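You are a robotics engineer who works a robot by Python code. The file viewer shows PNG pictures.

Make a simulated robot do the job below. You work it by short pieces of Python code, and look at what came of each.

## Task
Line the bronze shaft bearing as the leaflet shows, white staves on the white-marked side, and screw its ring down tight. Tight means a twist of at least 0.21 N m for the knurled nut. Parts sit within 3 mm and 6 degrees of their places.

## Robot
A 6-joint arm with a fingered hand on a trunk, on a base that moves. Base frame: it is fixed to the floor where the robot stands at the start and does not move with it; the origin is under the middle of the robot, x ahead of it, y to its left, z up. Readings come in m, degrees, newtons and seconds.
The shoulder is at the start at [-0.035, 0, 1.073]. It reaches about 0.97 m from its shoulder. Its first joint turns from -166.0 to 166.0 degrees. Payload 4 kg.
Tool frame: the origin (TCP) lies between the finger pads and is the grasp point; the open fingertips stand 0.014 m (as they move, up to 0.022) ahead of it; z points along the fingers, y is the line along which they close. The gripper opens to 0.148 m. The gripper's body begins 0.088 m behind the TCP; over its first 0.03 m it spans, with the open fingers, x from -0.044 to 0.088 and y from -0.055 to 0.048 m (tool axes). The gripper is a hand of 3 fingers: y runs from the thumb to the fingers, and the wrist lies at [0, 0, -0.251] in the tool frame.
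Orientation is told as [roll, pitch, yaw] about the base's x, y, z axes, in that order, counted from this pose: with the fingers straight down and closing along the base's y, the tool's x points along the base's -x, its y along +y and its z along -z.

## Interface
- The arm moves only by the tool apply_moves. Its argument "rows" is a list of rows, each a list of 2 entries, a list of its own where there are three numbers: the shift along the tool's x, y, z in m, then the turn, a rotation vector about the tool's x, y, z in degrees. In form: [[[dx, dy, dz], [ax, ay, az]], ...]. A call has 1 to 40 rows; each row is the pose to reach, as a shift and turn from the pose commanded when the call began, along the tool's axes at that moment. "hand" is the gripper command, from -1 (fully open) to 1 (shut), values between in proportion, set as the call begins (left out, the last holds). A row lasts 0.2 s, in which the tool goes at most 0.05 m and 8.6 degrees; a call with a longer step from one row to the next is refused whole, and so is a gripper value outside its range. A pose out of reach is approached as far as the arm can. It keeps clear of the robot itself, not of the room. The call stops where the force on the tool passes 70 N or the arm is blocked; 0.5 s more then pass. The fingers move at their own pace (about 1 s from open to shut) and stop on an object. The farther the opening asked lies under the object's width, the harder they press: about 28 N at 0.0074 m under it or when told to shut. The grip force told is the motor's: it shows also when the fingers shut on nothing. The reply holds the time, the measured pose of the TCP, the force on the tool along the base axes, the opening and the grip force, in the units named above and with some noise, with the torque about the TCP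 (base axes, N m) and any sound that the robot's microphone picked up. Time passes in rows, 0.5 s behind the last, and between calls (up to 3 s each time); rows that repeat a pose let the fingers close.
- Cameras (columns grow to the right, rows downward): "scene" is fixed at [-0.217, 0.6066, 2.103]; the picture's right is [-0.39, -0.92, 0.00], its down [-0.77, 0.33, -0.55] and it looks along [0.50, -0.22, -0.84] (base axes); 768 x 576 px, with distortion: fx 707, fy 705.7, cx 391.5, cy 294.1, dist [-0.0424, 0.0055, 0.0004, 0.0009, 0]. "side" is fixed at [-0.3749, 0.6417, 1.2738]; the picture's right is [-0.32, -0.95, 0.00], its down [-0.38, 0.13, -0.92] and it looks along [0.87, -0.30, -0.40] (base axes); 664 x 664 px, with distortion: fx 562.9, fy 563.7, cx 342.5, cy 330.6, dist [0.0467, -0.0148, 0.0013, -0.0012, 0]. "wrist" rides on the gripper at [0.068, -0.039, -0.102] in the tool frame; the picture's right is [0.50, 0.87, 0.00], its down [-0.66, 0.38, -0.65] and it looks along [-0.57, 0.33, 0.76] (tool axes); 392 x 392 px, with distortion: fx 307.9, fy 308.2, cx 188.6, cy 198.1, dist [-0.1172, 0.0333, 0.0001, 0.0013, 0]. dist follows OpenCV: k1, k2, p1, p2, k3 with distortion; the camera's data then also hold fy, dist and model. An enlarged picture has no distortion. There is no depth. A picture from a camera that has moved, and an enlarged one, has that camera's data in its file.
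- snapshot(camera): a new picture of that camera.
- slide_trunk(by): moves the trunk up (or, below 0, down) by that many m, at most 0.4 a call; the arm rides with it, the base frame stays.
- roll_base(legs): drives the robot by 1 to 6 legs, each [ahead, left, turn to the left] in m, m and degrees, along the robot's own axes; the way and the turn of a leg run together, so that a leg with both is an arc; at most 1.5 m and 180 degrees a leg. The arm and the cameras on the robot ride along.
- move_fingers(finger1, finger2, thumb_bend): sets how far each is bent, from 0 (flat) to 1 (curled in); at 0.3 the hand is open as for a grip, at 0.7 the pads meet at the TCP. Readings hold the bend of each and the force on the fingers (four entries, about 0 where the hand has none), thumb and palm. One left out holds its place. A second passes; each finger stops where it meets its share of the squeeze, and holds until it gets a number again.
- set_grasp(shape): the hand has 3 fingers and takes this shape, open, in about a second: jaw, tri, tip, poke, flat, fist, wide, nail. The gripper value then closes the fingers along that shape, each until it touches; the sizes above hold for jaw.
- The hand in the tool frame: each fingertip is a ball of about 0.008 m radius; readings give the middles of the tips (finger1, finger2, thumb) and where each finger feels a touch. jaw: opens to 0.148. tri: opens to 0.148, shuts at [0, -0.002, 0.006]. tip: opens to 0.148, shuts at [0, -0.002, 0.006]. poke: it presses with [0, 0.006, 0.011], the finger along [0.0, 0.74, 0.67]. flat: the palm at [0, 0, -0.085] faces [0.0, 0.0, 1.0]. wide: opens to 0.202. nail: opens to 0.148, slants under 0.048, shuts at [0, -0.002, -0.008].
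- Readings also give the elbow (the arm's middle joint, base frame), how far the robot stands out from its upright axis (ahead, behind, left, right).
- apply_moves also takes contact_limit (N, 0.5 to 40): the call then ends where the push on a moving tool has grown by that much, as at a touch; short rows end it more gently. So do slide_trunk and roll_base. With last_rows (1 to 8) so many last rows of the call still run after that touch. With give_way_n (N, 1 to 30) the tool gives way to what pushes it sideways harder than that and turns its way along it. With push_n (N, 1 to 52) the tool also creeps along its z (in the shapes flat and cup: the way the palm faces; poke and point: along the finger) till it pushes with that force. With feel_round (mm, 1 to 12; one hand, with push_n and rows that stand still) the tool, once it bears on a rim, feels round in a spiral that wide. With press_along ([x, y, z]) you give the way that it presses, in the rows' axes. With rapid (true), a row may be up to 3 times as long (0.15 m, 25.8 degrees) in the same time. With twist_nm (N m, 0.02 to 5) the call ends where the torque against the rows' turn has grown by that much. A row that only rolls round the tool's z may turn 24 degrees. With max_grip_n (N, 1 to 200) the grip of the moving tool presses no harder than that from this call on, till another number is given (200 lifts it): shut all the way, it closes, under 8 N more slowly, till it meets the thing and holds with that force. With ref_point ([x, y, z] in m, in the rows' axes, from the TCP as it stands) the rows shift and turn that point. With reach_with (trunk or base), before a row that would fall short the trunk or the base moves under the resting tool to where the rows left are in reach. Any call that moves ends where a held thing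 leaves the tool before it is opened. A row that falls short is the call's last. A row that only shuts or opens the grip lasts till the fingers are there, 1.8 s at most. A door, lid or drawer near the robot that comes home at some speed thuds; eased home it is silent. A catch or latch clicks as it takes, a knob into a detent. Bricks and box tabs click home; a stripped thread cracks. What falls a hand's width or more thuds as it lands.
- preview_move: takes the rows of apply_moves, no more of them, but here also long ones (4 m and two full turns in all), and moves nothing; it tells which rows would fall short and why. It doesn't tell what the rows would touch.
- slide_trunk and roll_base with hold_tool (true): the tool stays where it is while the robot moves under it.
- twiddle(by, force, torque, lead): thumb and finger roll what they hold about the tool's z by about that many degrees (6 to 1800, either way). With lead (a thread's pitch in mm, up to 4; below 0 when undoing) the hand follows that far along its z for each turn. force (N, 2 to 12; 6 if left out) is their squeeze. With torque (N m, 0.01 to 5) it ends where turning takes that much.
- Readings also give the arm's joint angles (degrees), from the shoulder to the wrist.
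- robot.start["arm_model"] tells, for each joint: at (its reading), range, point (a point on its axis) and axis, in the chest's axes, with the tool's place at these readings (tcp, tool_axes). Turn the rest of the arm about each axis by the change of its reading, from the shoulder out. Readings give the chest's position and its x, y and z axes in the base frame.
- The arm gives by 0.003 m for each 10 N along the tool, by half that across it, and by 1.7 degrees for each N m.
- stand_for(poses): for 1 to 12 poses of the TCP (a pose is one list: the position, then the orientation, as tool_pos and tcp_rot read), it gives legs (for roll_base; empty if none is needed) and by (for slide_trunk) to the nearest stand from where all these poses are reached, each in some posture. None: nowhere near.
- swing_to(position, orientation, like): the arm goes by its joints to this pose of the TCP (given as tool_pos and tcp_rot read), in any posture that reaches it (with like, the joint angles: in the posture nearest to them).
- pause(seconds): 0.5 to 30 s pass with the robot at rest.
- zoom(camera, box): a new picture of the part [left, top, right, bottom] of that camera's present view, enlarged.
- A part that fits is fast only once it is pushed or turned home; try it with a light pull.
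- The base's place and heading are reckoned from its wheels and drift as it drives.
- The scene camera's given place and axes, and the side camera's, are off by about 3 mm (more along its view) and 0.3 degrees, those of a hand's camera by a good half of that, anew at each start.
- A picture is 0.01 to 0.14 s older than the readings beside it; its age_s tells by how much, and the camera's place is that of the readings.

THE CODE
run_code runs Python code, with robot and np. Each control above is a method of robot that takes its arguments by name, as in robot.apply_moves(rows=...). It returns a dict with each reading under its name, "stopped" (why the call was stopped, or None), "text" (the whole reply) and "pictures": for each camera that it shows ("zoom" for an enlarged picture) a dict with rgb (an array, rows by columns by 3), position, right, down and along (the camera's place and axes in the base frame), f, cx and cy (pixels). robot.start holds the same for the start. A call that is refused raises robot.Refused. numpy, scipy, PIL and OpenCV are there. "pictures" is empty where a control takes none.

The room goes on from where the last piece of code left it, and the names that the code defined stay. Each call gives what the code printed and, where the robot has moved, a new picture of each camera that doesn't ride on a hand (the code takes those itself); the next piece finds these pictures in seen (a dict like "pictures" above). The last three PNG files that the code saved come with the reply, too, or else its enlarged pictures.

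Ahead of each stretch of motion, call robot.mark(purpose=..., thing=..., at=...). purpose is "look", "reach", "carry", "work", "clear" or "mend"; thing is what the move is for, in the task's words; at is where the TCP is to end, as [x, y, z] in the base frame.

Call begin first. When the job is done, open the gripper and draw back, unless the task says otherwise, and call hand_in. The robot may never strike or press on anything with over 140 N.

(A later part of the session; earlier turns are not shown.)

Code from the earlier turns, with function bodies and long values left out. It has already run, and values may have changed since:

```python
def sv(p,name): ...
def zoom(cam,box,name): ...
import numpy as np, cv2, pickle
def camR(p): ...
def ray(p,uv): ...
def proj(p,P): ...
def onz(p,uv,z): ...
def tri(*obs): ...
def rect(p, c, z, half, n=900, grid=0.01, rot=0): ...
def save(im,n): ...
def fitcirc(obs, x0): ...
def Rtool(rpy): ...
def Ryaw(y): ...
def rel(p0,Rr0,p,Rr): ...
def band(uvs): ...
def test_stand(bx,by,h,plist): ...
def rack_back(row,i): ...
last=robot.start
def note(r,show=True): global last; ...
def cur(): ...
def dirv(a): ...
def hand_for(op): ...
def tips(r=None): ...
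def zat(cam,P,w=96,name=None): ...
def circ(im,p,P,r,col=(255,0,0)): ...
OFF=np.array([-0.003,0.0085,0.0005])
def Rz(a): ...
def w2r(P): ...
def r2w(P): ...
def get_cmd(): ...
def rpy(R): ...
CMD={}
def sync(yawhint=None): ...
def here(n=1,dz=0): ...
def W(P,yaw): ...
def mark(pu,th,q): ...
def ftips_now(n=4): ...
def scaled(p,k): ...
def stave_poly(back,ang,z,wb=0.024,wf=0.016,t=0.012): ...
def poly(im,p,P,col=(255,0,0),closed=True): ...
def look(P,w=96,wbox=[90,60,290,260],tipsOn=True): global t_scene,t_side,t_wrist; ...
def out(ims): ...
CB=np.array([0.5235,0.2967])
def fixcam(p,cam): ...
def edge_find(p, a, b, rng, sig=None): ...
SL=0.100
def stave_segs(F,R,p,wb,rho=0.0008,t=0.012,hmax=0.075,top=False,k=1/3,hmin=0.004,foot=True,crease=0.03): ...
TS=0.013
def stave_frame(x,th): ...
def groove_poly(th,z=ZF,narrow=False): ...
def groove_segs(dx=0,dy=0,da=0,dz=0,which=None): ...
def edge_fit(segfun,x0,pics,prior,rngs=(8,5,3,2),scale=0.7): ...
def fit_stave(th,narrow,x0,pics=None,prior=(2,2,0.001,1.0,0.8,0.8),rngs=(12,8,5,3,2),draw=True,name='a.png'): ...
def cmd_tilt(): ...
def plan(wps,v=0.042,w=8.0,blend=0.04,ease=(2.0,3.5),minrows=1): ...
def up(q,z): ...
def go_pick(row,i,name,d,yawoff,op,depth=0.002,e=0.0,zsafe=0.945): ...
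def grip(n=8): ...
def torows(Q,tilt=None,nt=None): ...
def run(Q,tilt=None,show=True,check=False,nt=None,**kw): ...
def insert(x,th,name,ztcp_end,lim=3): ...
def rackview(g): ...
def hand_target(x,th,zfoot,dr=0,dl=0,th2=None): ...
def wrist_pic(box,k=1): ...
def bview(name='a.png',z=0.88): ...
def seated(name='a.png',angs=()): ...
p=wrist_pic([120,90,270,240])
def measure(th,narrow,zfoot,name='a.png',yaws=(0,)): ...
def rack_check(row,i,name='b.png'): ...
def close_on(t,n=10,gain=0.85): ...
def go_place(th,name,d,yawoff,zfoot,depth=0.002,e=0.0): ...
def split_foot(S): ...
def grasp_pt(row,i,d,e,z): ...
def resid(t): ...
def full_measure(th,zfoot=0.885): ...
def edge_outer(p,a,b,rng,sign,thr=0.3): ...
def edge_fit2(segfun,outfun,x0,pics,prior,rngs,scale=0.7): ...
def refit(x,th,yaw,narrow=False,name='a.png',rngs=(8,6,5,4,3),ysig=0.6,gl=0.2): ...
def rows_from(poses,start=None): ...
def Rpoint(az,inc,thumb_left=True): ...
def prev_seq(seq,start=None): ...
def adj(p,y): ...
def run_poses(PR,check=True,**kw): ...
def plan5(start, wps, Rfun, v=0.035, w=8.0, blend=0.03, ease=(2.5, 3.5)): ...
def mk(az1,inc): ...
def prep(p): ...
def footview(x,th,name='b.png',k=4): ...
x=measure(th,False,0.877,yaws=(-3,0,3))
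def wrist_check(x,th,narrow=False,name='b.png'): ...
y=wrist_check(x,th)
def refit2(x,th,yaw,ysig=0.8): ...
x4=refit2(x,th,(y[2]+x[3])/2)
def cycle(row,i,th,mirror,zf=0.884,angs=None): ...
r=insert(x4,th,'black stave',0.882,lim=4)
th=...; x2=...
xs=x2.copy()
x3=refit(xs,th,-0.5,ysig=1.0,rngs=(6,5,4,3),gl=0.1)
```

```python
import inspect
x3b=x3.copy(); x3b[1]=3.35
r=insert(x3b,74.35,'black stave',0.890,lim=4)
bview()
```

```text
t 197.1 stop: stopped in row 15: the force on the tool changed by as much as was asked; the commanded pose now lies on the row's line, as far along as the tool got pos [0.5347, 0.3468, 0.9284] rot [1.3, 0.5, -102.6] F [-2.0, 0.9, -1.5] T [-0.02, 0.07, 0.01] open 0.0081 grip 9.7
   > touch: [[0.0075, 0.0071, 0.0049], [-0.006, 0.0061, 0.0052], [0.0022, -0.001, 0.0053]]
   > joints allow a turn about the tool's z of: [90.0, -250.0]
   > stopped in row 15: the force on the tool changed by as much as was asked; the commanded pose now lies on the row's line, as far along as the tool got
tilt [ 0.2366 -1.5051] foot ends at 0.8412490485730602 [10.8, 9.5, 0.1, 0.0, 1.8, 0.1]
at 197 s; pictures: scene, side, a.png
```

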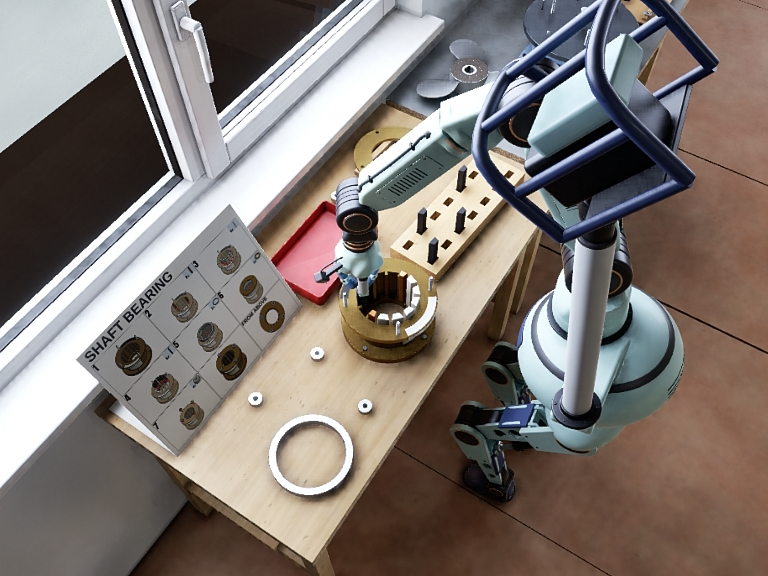

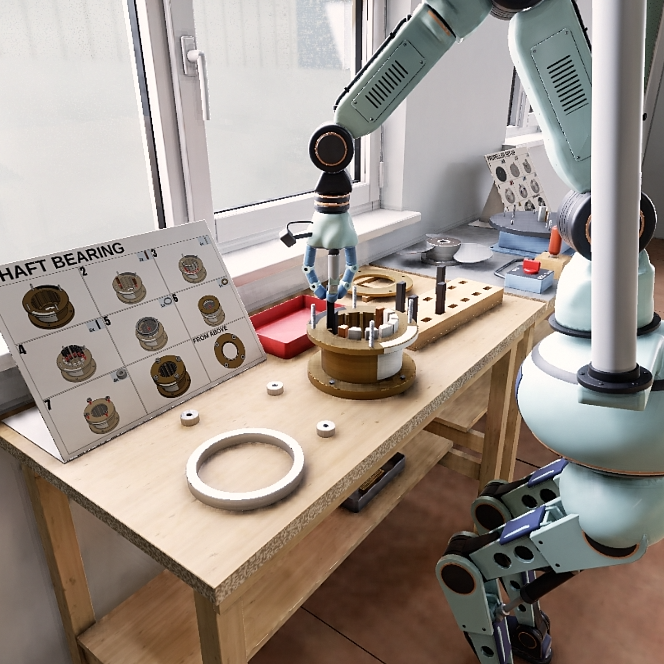

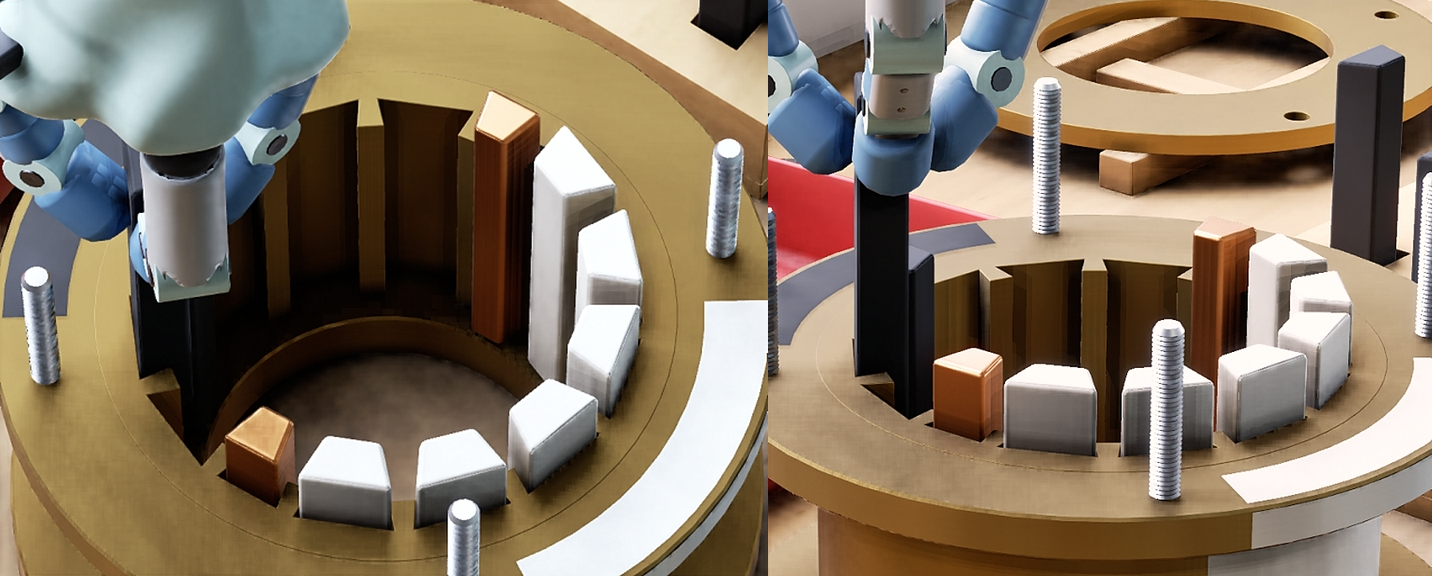

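```python
pa=zat('scene',np.r_[CB+0.06*dirv(74.35),0.87],50);pb=zat('side',np.r_[CB+0.06*dirv(74.35),0.88],55)
g=lambda p:(255*(p['rgb']/255.)**0.5).astype(np.uint8)
print(g(pa).shape,g(pb).shape)
save(np.hstack([g(pa),g(pb)[44:620]]),'a.png')
p=robot.snapshot('wrist')['pictures']['wrist']; save(cv2.resize(g(p),None,fx=2,fy=2,interpolation=cv2.INTER_CUBIC),'b.png')
print(last['text'])
```

```text
(576, 768, 3) (664, 664, 3)
Traceback (most recent call last):
  File "code95", line 5, in <module>
    p=robot.snapshot('wrist')['pictures']['wrist']; save(cv2.resize(g(p),None,fx=2,fy=2,interpolation=cv2.INTER_CUBIC),'b.png')
      ~~~~~~~~~~~~~~^^^^^^^^^
TypeError: Robot.__getattr__.<locals>.call() takes 0 positional arguments but 1 was given
at 197 s; pictures: a.png
```

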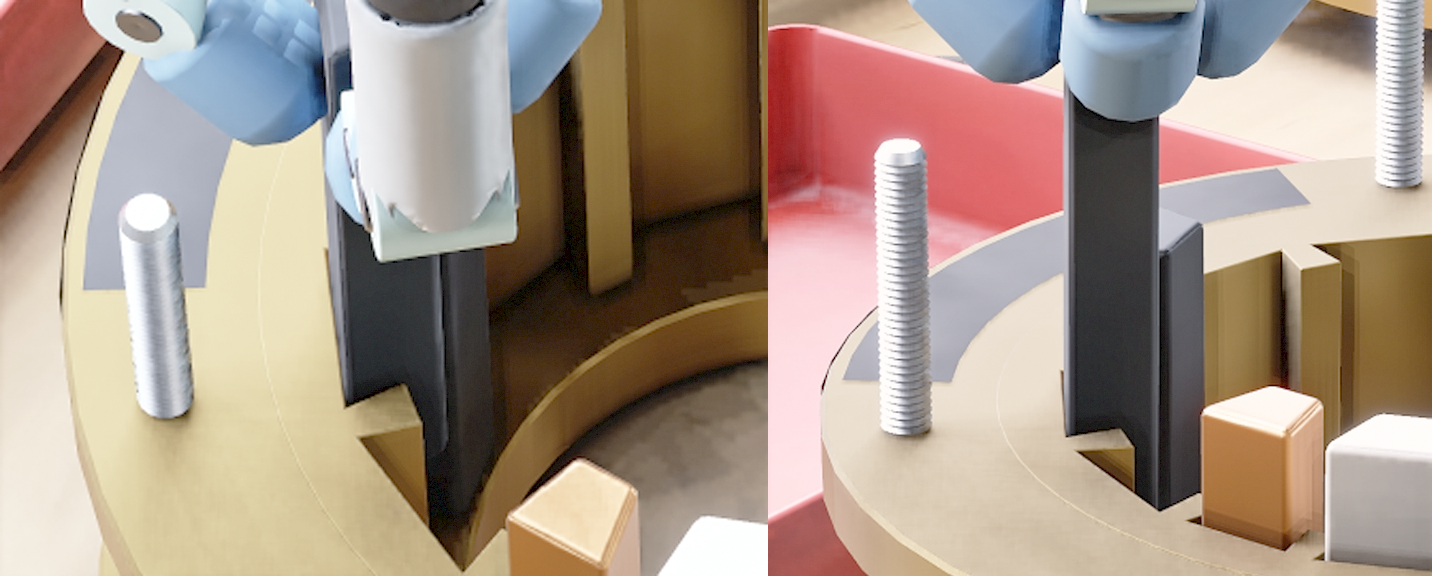

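```python
q0=here()[0]; tl=cmd_tilt(); print(q0,tl)
zs=np.linspace(q0[2],0.890-OFF[2],9)[1:]
Q=np.array([np.r_[q0[0]-0.0006*min(1,(i+1)/2),q0[1]+0.0003*min(1,(i+1)/2),z,q0[3]] for i,z in enumerate(zs)])
mark('carry','black stave',Q[-1])
r=run(Q,tilt=tl,nt=1,contact_limit=5); print(r['finger forces'])
bview()
```

```text
[   0.5367    0.3462    0.9292 -102.517 ] [ 0.2588 -1.4926]
t 198.2 stop: stopped in row 3: the force on the tool changed by as much as was asked; the commanded pose now lies on the row's line, as far along as the tool got pos [0.5347, 0.3468, 0.9236] rot [1.3, 0.5, -102.6] F [-1.0, 0.3, -2.2] T [0.01, 0.02, 0.0] open 0.0089 grip 10.3
   > touch: [[0.0075, 0.0065, 0.0053], [-0.0059, 0.0054, 0.0049], [0.0019, -0.0011, 0.0048]]
   > joints allow a turn about the tool's z of: [90.0, -250.0]
   > stopped in row 3: the force on the tool changed by as much as was asked; the commanded pose now lies on the row's line, as far along as the tool got
[11.1, 9.9, 0.0, 0.1, 1.6, 0.0]
at 198 s; pictures: scene, side, a.png
```

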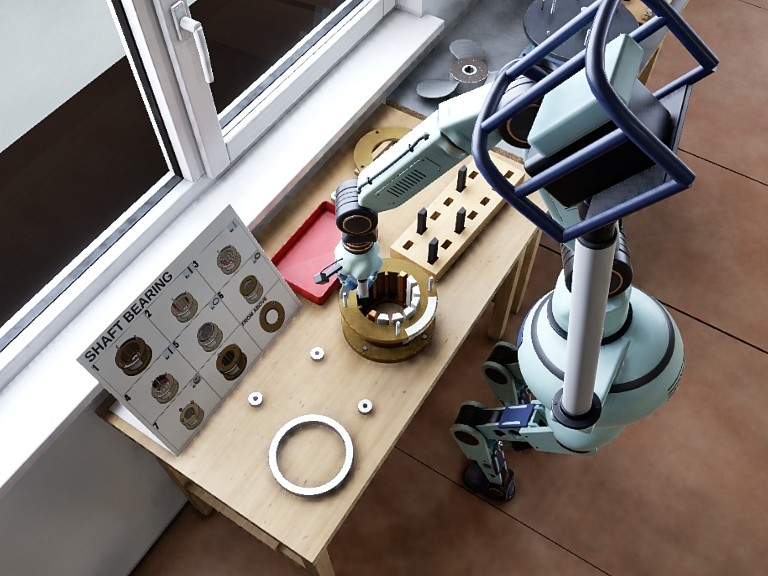

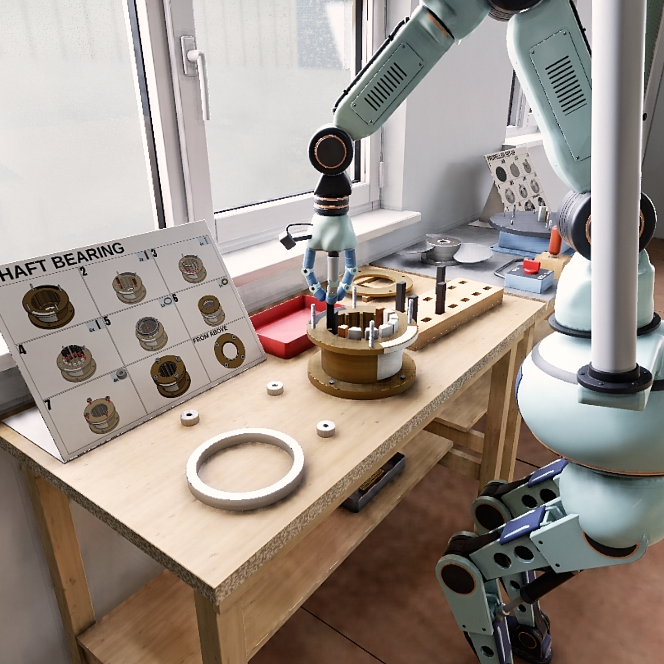

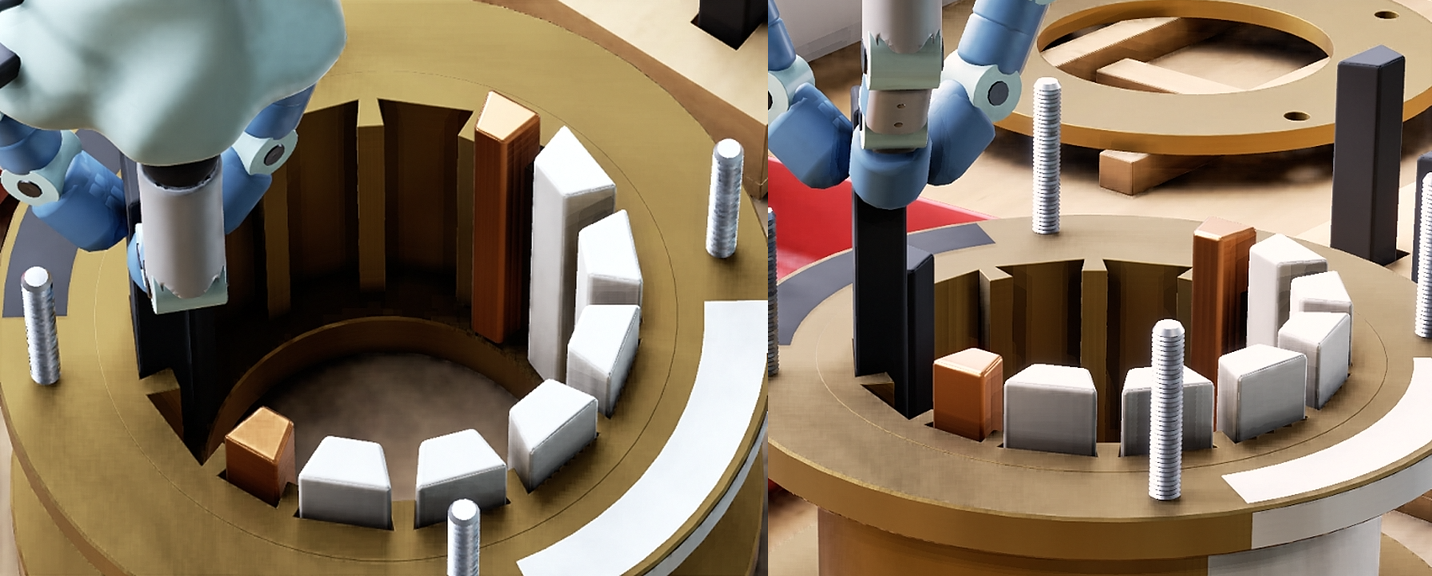

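```python
q0=here()[0]; tl=cmd_tilt(); print(q0,tl)
zs=np.r_[q0[2]-0.001,np.linspace(q0[2]-0.001,0.890-OFF[2],8)[1:]]
Q=np.array([np.r_[q0[0]-0.0008,q0[1]+0.0002,z,q0[3]] for i,z in enumerate(zs)])
mark('carry','black stave',Q[-1])
r=run(Q,tilt=tl,nt=1,contact_limit=7); print(r['finger forces'])
bview()
```

```text
[   0.5358    0.3465    0.9251 -102.5054] [ 0.2597 -1.4931]
t 199.7 stop: stopped in row 5: the force on the tool changed by as much as was asked; the commanded pose now lies on the row's line, as far along as the tool got pos [0.5347, 0.3475, 0.9148] rot [1.3, 0.5, -102.6] F [-2.1, 0.8, -3.7] T [-0.02, 0.03, -0.01] open 0.0095 grip 10.1
   > touch: [[0.008, 0.0053, 0.0058], [-0.0063, 0.0049, 0.0051], [0.0017, -0.0011, 0.0044]]
   > joints allow a turn about the tool's z of: [90.0, -250.0]
   > stopped in row 5: the force on the tool changed by as much as was asked; the commanded pose now lies on the row's line, as far along as the tool got
[10.7, 9.8, 0.0, 0.0, 2.0, 0.0]
at 200 s; pictures: scene, side, a.png
```

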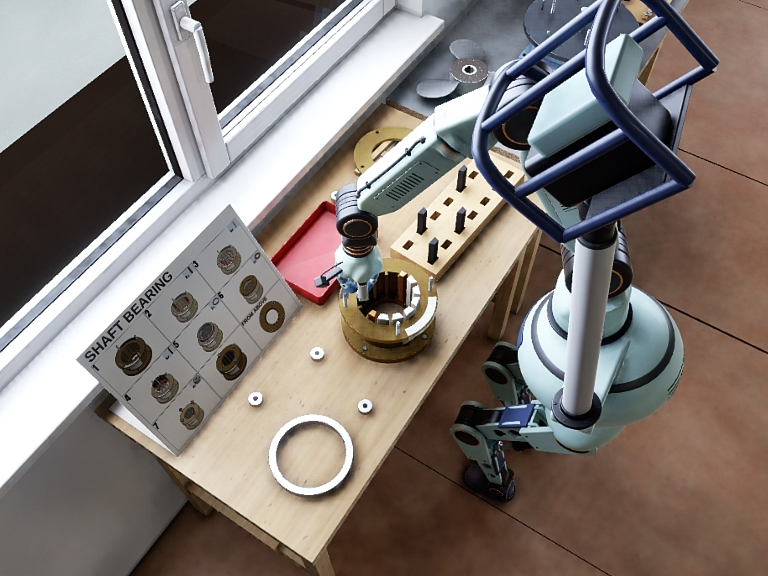

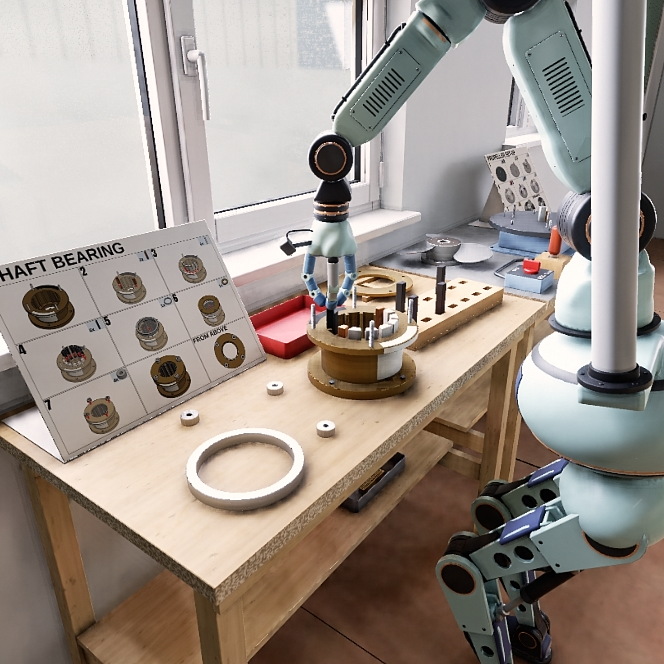

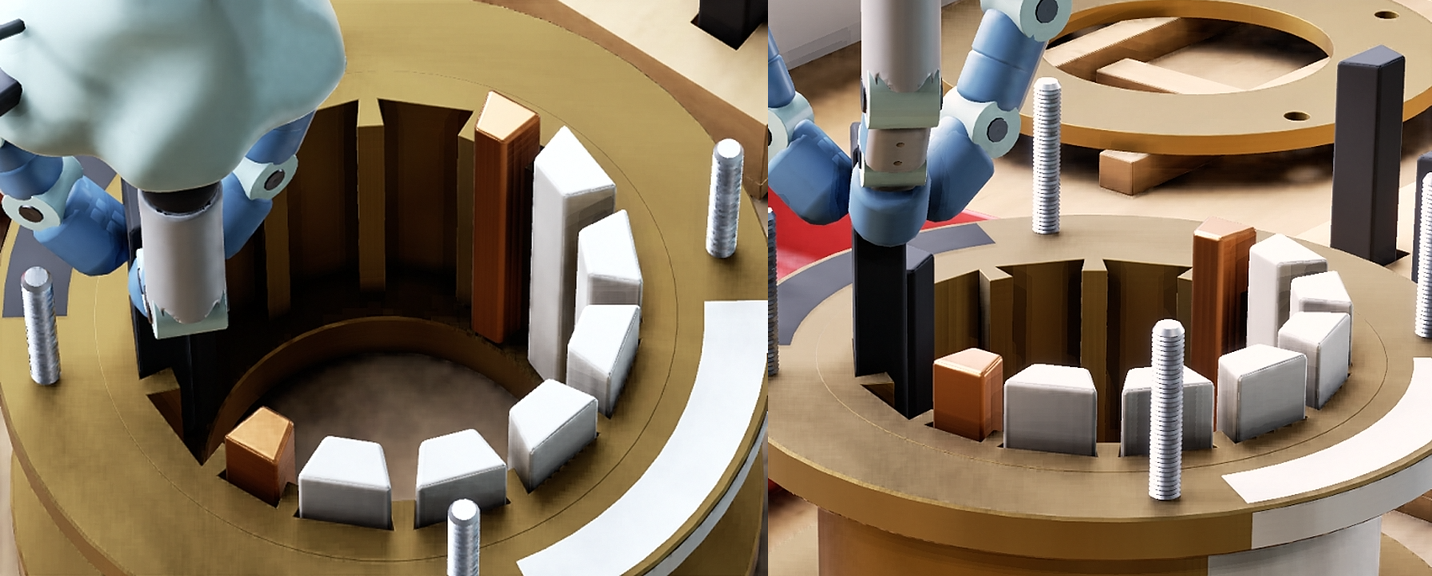

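```python
th=74.35
zfoot=0.8874-(0.9755-CMD['p'][2]); print('foot',zfoot)
xi=np.array([0,0,zfoot,0,0,0.])
F,R=stave_frame(xi,th)
ims=[]
for c,w in (('scene',80),('side',70)):
    p=fixcam(zat(c,np.r_[CB+0.06*dirv(th),0.895],w),c); im=g(p).copy()
    S=stave_segs(F,R,p,0.024,0.0007,TS,0.12,True,k=0.34,crease=0)[0]
    for a,b in proj(p,S):
        m=(a+b)/2;a=m+(a-m)*.4;b=m+(b-m)*.4
        cv2.line(im,tuple(np.round(a*16).astype(int)),tuple(np.round(b*16).astype(int)),(0,255,0),1,cv2.LINE_AA,4)
    ims.append(im)
save(np.hstack([ims[0],ims[1][44:620]]),'a.png')
p=robot.snapshot(camera='wrist')['pictures']['wrist']; save(cv2.resize(g(p),None,fx=2.5,fy=2.5,interpolation=cv2.INTER_CUBIC),'b.png')
```

```text
foot 0.8272517333586773
at 200 s; pictures: a.png, b.png
```

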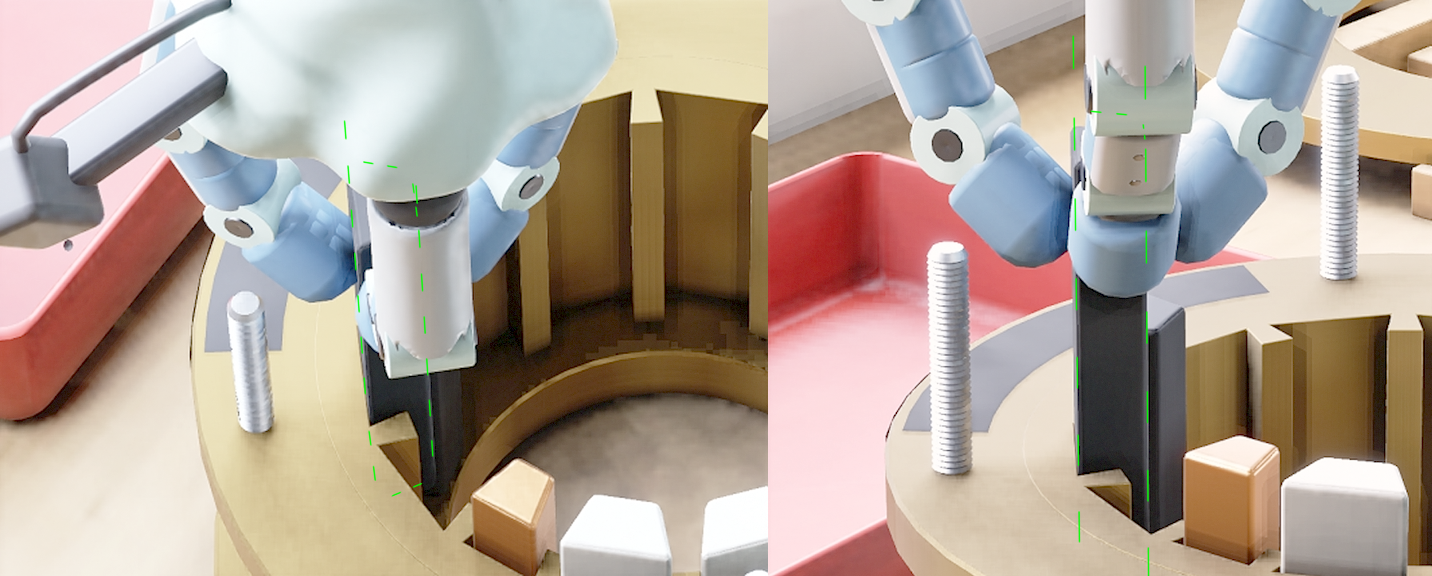

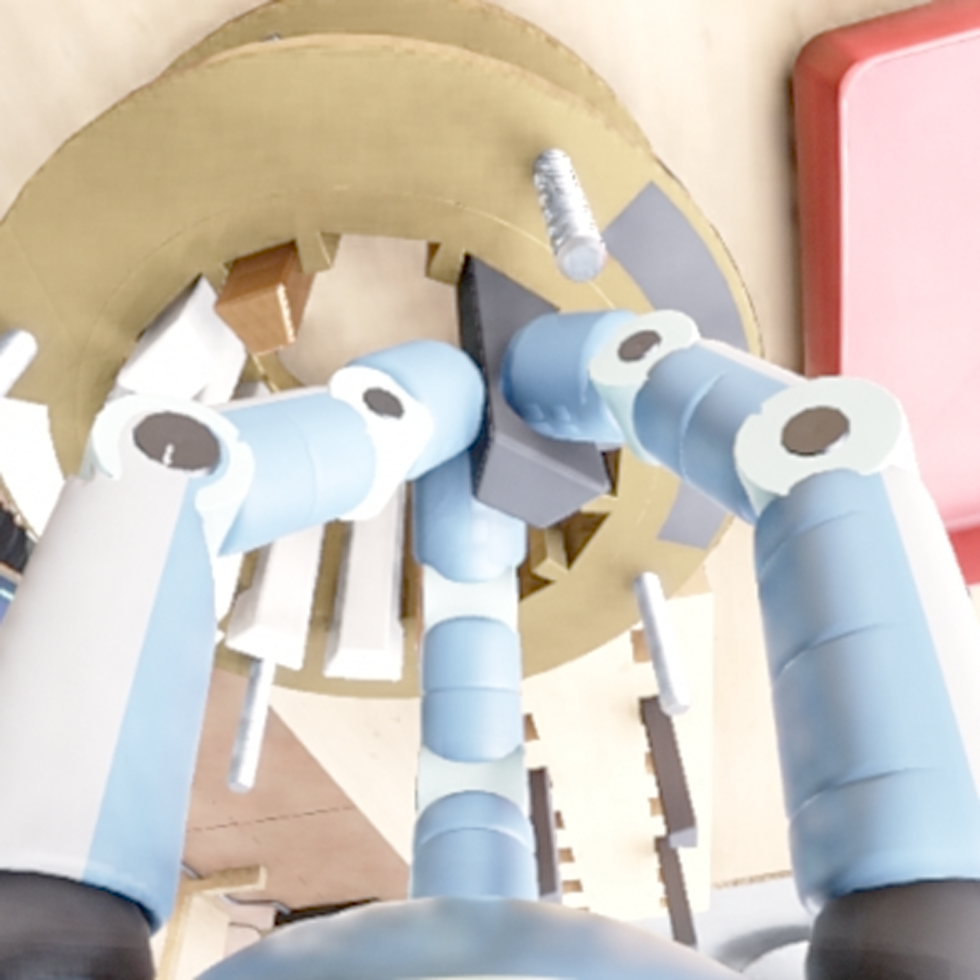

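```python
q0=here()[0]; tl=cmd_tilt(); print(q0,tl)
zs=np.r_[q0[2]-0.0005,np.linspace(q0[2]-0.0005,0.890-OFF[2],7)[1:]]
d=0.0016*dirv(160)
Q=np.array([np.r_[q0[:2]+d,z,q0[3]] for i,z in enumerate(zs)])
mark('carry','black stave',Q[-1])
r=run(Q,tilt=tl*0.6,nt=2,contact_limit=8); print(r['finger forces'])
bview()
```

```text
[   0.5351    0.3467    0.9154 -102.4939] [ 0.2506 -1.4987]
t 201.6 stop: None pos [0.5327, 0.3477, 0.8897] rot [0.9, 0.6, -102.6] F [-0.3, 0.6, 0.6] T [-0.01, -0.05, 0.01] open 0.0095 grip 9.9
   > touch: [[0.0084, 0.0057, 0.0048], [-0.0063, 0.0056, 0.0051], [0.0025, -0.0015, 0.0049]]
   > joints allow a turn about the tool's z of: [90.0, -250.0]
[11.5, 10.3, 0.0, 0.1, 1.6, 0.0]
at 202 s; pictures: scene, side, a.png
```

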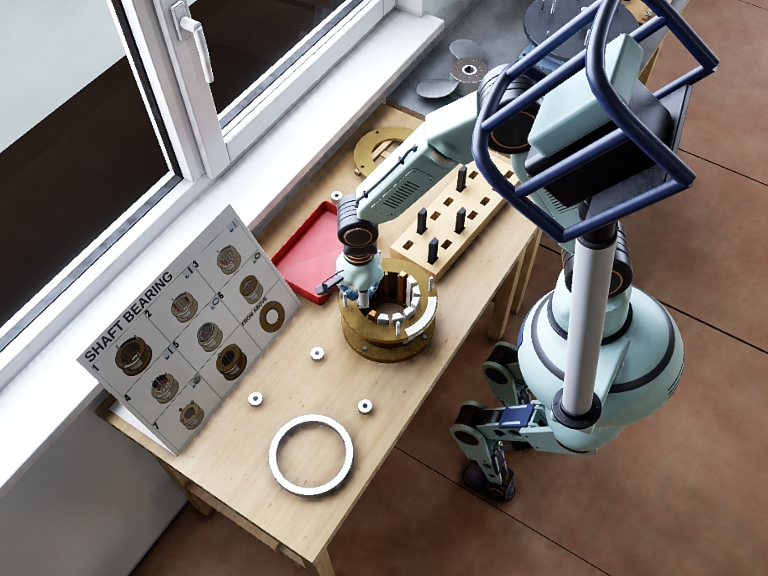

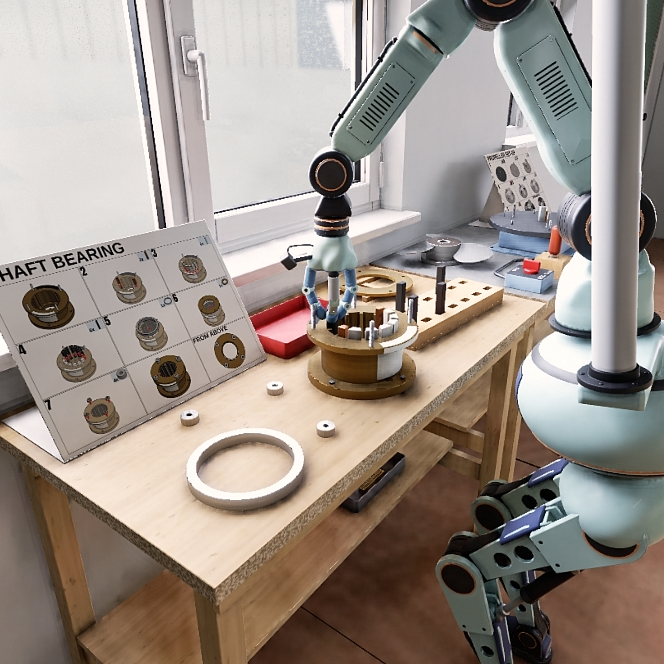

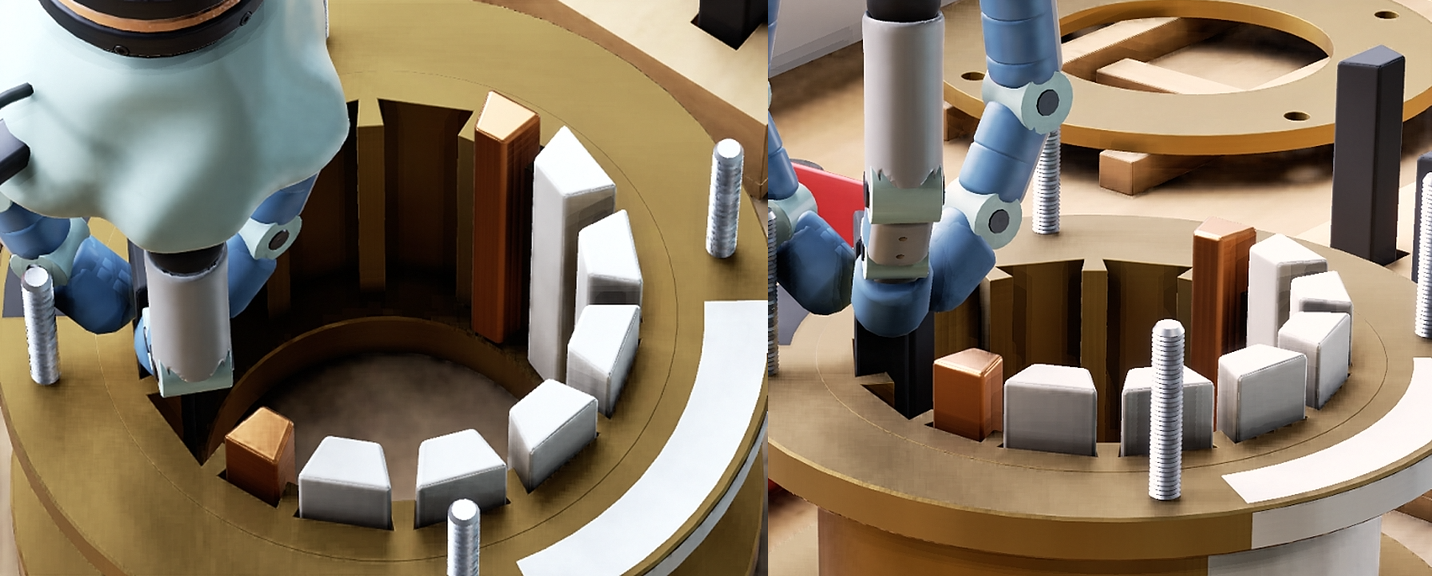

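```python
x4=cycle('f',4,101,True,angs=(47.7,74.35))
```

```text
t 205.5 stop: None pos [0.7846, -0.01, 0.86] rot [0.2, -0.3, -150.4] F [0.0, 0.5, -0.2] T [0.01, 0.01, 0.03] open 0.0335 grip 0.1
   > joints allow a turn about the tool's z of: [110.0, -220.0]
18 rows; aim [   0.7841   -0.0105    0.861  -150.5382] [[0.0212, 0.0118, 0.0064], [-0.0208, 0.0113, 0.0064], [-0.0002, -0.0236, 0.0057]]
wrist sees the stave shifted (tool frame, mm) [-0.3862  1.4276] yaw -0.5 (6, 0.34)
off centre [-1.8862  1.4355]
t 207.2 stop: None pos [0.783, -0.0119, 0.8609] rot [0.2, -0.3, -150.4] F [0.1, 0.1, 0.6] T [0.0, -0.03, -0.01] open 0.0064 grip 7.8
   > mean force: [0.08, -0.01, 0.29]
   > touch: [[0.0086, 0.0083, 0.0056], [-0.0051, 0.0078, 0.0061], [0.0025, 0.0, 0.0062]]
   > joints allow a turn about the tool's z of: [110.0, -220.0]
[[0.0143, 0.0092, 0.0059], [-0.0138, 0.0082, 0.0056], [0.0002, -0.0073, 0.0059]] [0.5, 0.4, 0.0, 0.1, 0.7, 0.0]
odd grip
at 207 s; pictures: scene, side, c.png, b.png
```

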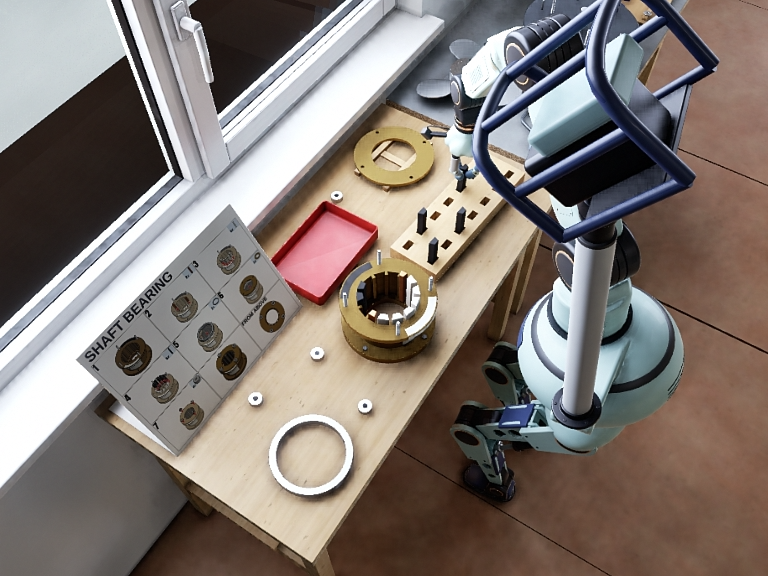

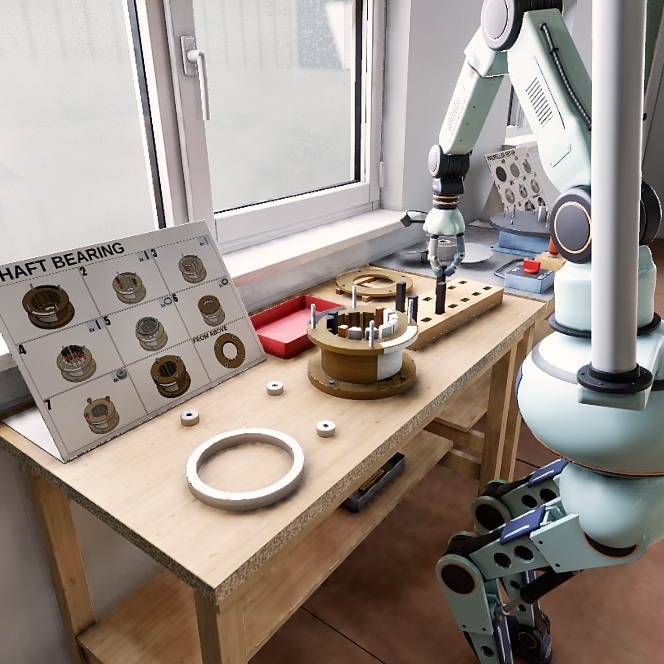

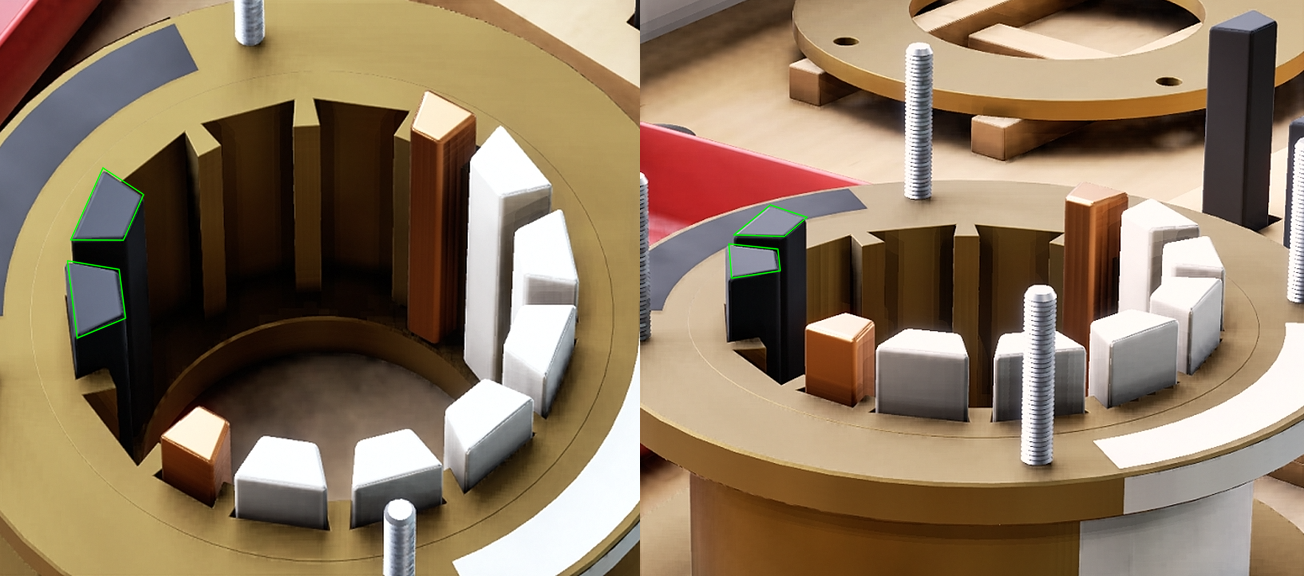

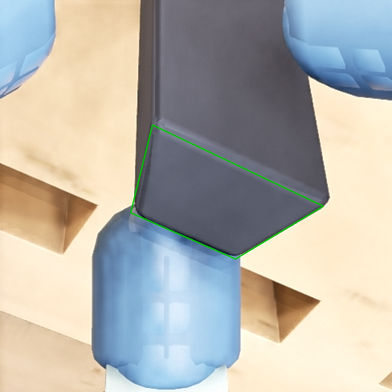

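```python
r=robot.snapshot(camera='wrist'); print(r['text'])
p=wrist_pic([110,110,290,290],2); save(g(p),'a.png')
pa=zat('scene',r2w(CMD['p']),50);pb=zat('side',r2w(CMD['p']),55)
save(np.hstack([g(pa),g(pb)[44:620]]),'b.png')
```

```text
taken
at 207 s; pictures: a.png, b.png
```

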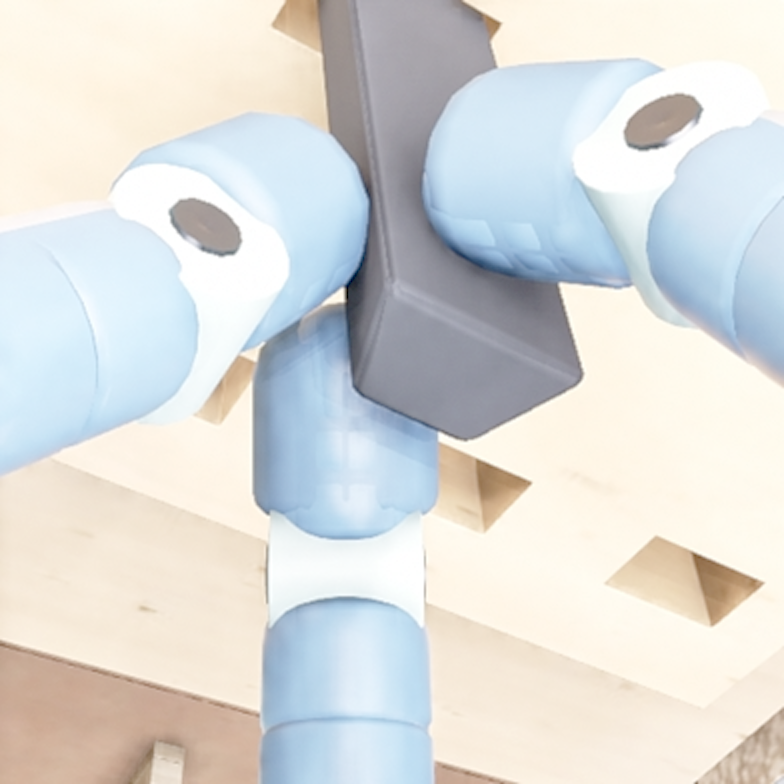

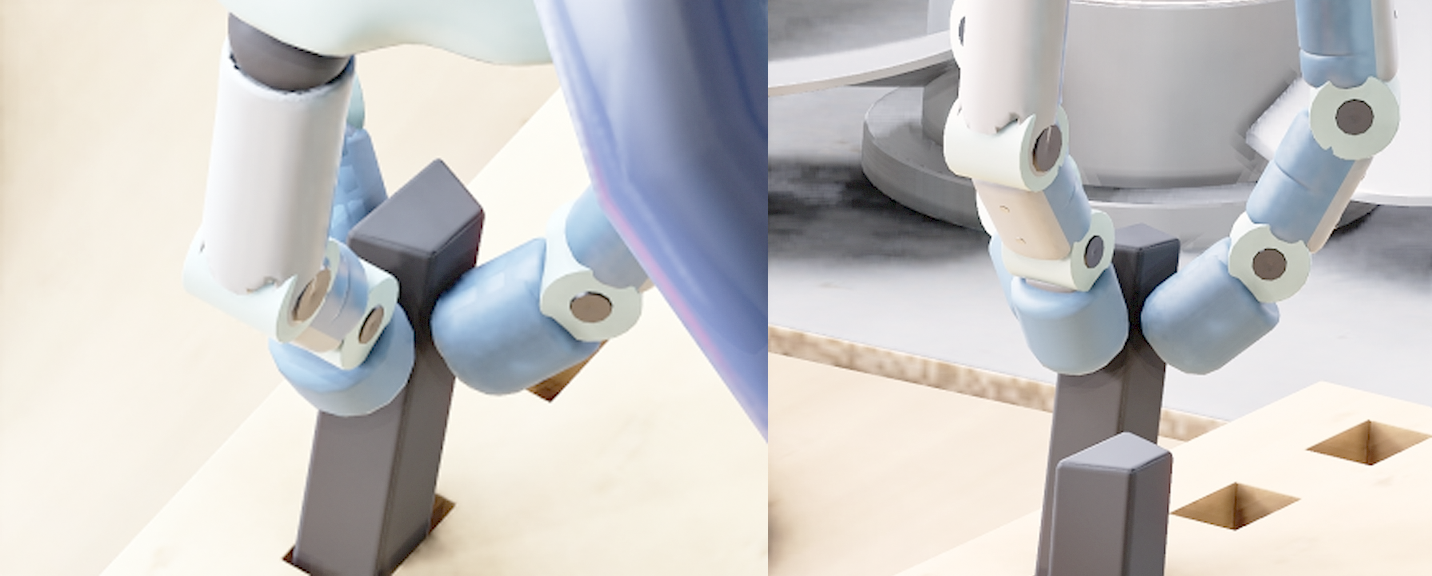

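```python
r=note(robot.pause(seconds=0.5)); print(r['fingertips'],r['finger forces'])
def cycle2(th,mirror,zf=0.884):
    s=1 if mirror else -1; yo=-180 if mirror else 0
    r=go_place(th,'black stave',0.0065,yo+(2.5 if mirror else -3),zf,depth=0.008,e=s*0.007)
    if r['stopped']: return None
    x=measure(th,False,zf+0.001,yaws=(-4,0,4)); y=wrist_check(x,th); x=refit2(x,th,(y[2]+x[3])/2); footview(x,th,'c.png'); return x
if min(r['finger forces'][:2])>4: x4=cycle2(101,True)
```

```text
t 207.7 stop: None pos [0.7831, -0.012, 0.8606] rot [0.2, -0.3, -150.4] F [-0.4, 0.2, 0.0] T [0.0, 0.01, 0.0] open 0.009 grip 10.0
   > mean force: [0.37, -0.12, -0.17]
   > touch: [[0.0086, 0.0057, 0.0057], [-0.005, 0.0039, 0.0053], [0.0007, -0.0004, 0.0039]]
[[0.014, 0.0065, 0.0046], [-0.01, 0.0041, 0.0047], [0.0006, -0.0046, 0.0041]] [8.3, 7.8, 0.0, 0.0, 5.3, 0.0]
t 212.2 stop: None pos [0.5077, 0.3471, 0.9755] rot [-0.1, 0.0, -77.0] F [-1.0, -1.2, -0.3] T [0.0, -0.01, -0.01] open 0.0096 grip 9.9
   > touch: [[0.0091, 0.0073, 0.0039], [-0.0045, 0.006, 0.0051], [0.0003, 0.0013, 0.0047]]
   > joints allow a turn about the tool's z of: [110.0, -230.0]
20 rows; aim [  0.5085   0.3459   0.9755 -76.8   ] [[0.014, 0.0065, 0.0046], [-0.0104, 0.0058, 0.0055], [0.0006, -0.0046, 0.0041]] [11.0, 10.4, 0.1, 0.0, 1.9, 0.0]
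stave: foot r 1.14 l 3.59 z 0.8864 yaw -0.5 top r 1.23 l -5.31 (37, 0.36)
wrist: shift [1.6722 1.0857] yaw -0.8 inset 0.24 (16, 0.27)
final: foot r 1.15 l 3.59 z 0.8864 yaw -0.5 top r 1.22 l -5.33 (37, 0.34)
at 212 s; pictures: scene, side, a.png, b.png, c.png
```

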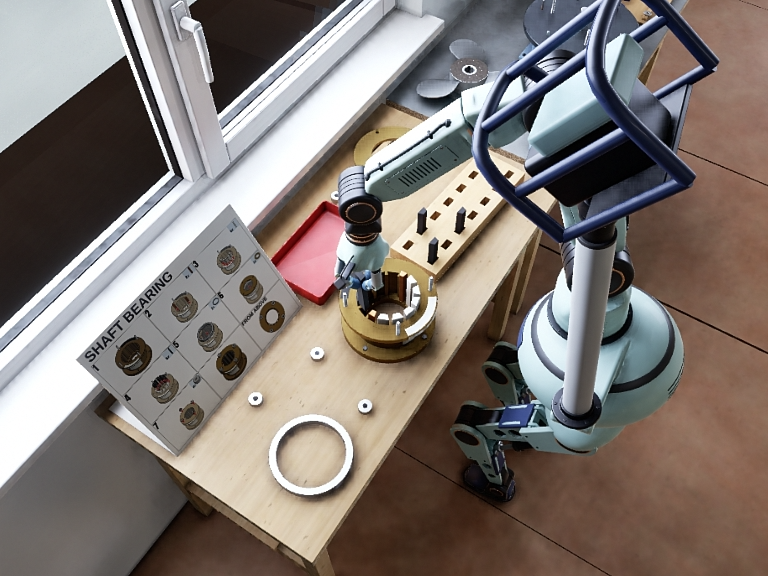

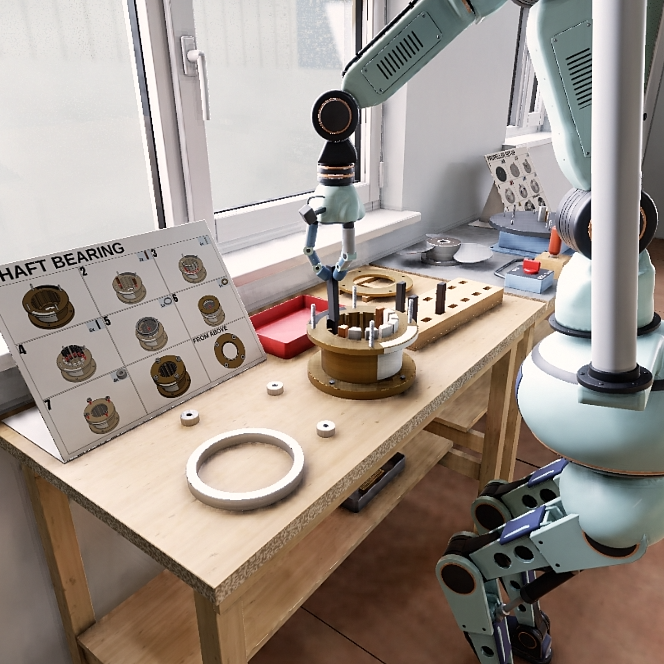

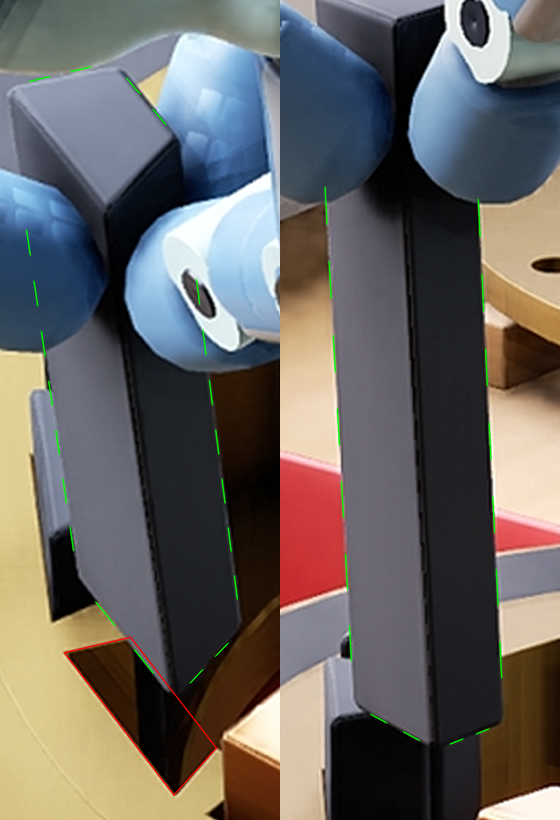

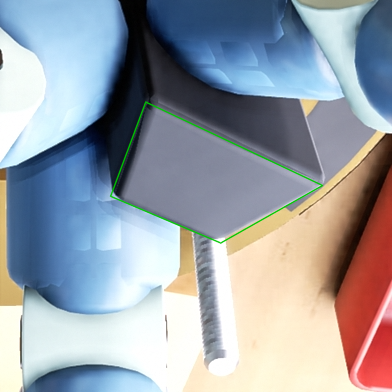

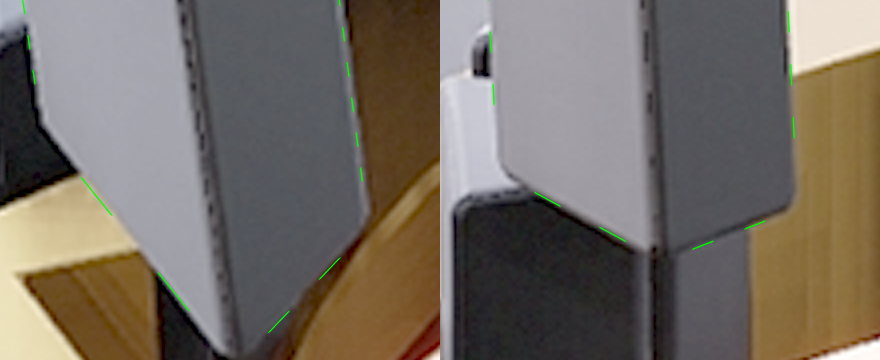

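```python
r=insert(x4,101,'black stave',0.900,lim=4)
bview()
```

```text
t 216.3 stop: None pos [0.5036, 0.3431, 0.8999] rot [5.1, -0.1, -76.4] F [-0.3, 0.2, -0.7] T [0.01, -0.02, -0.02] open 0.009 grip 10.0
   > touch: [[0.0076, 0.0077, 0.0047], [-0.0051, 0.0064, 0.0057], [0.0022, 0.001, 0.005]]
   > joints allow a turn about the tool's z of: [100.0, -240.0]
tilt [ 1.032  -4.9922] foot ends at 0.811078119499374 [10.6, 10.0, 0.1, 0.1, 1.3, 0.0]
at 216 s; pictures: scene, side, a.png
```

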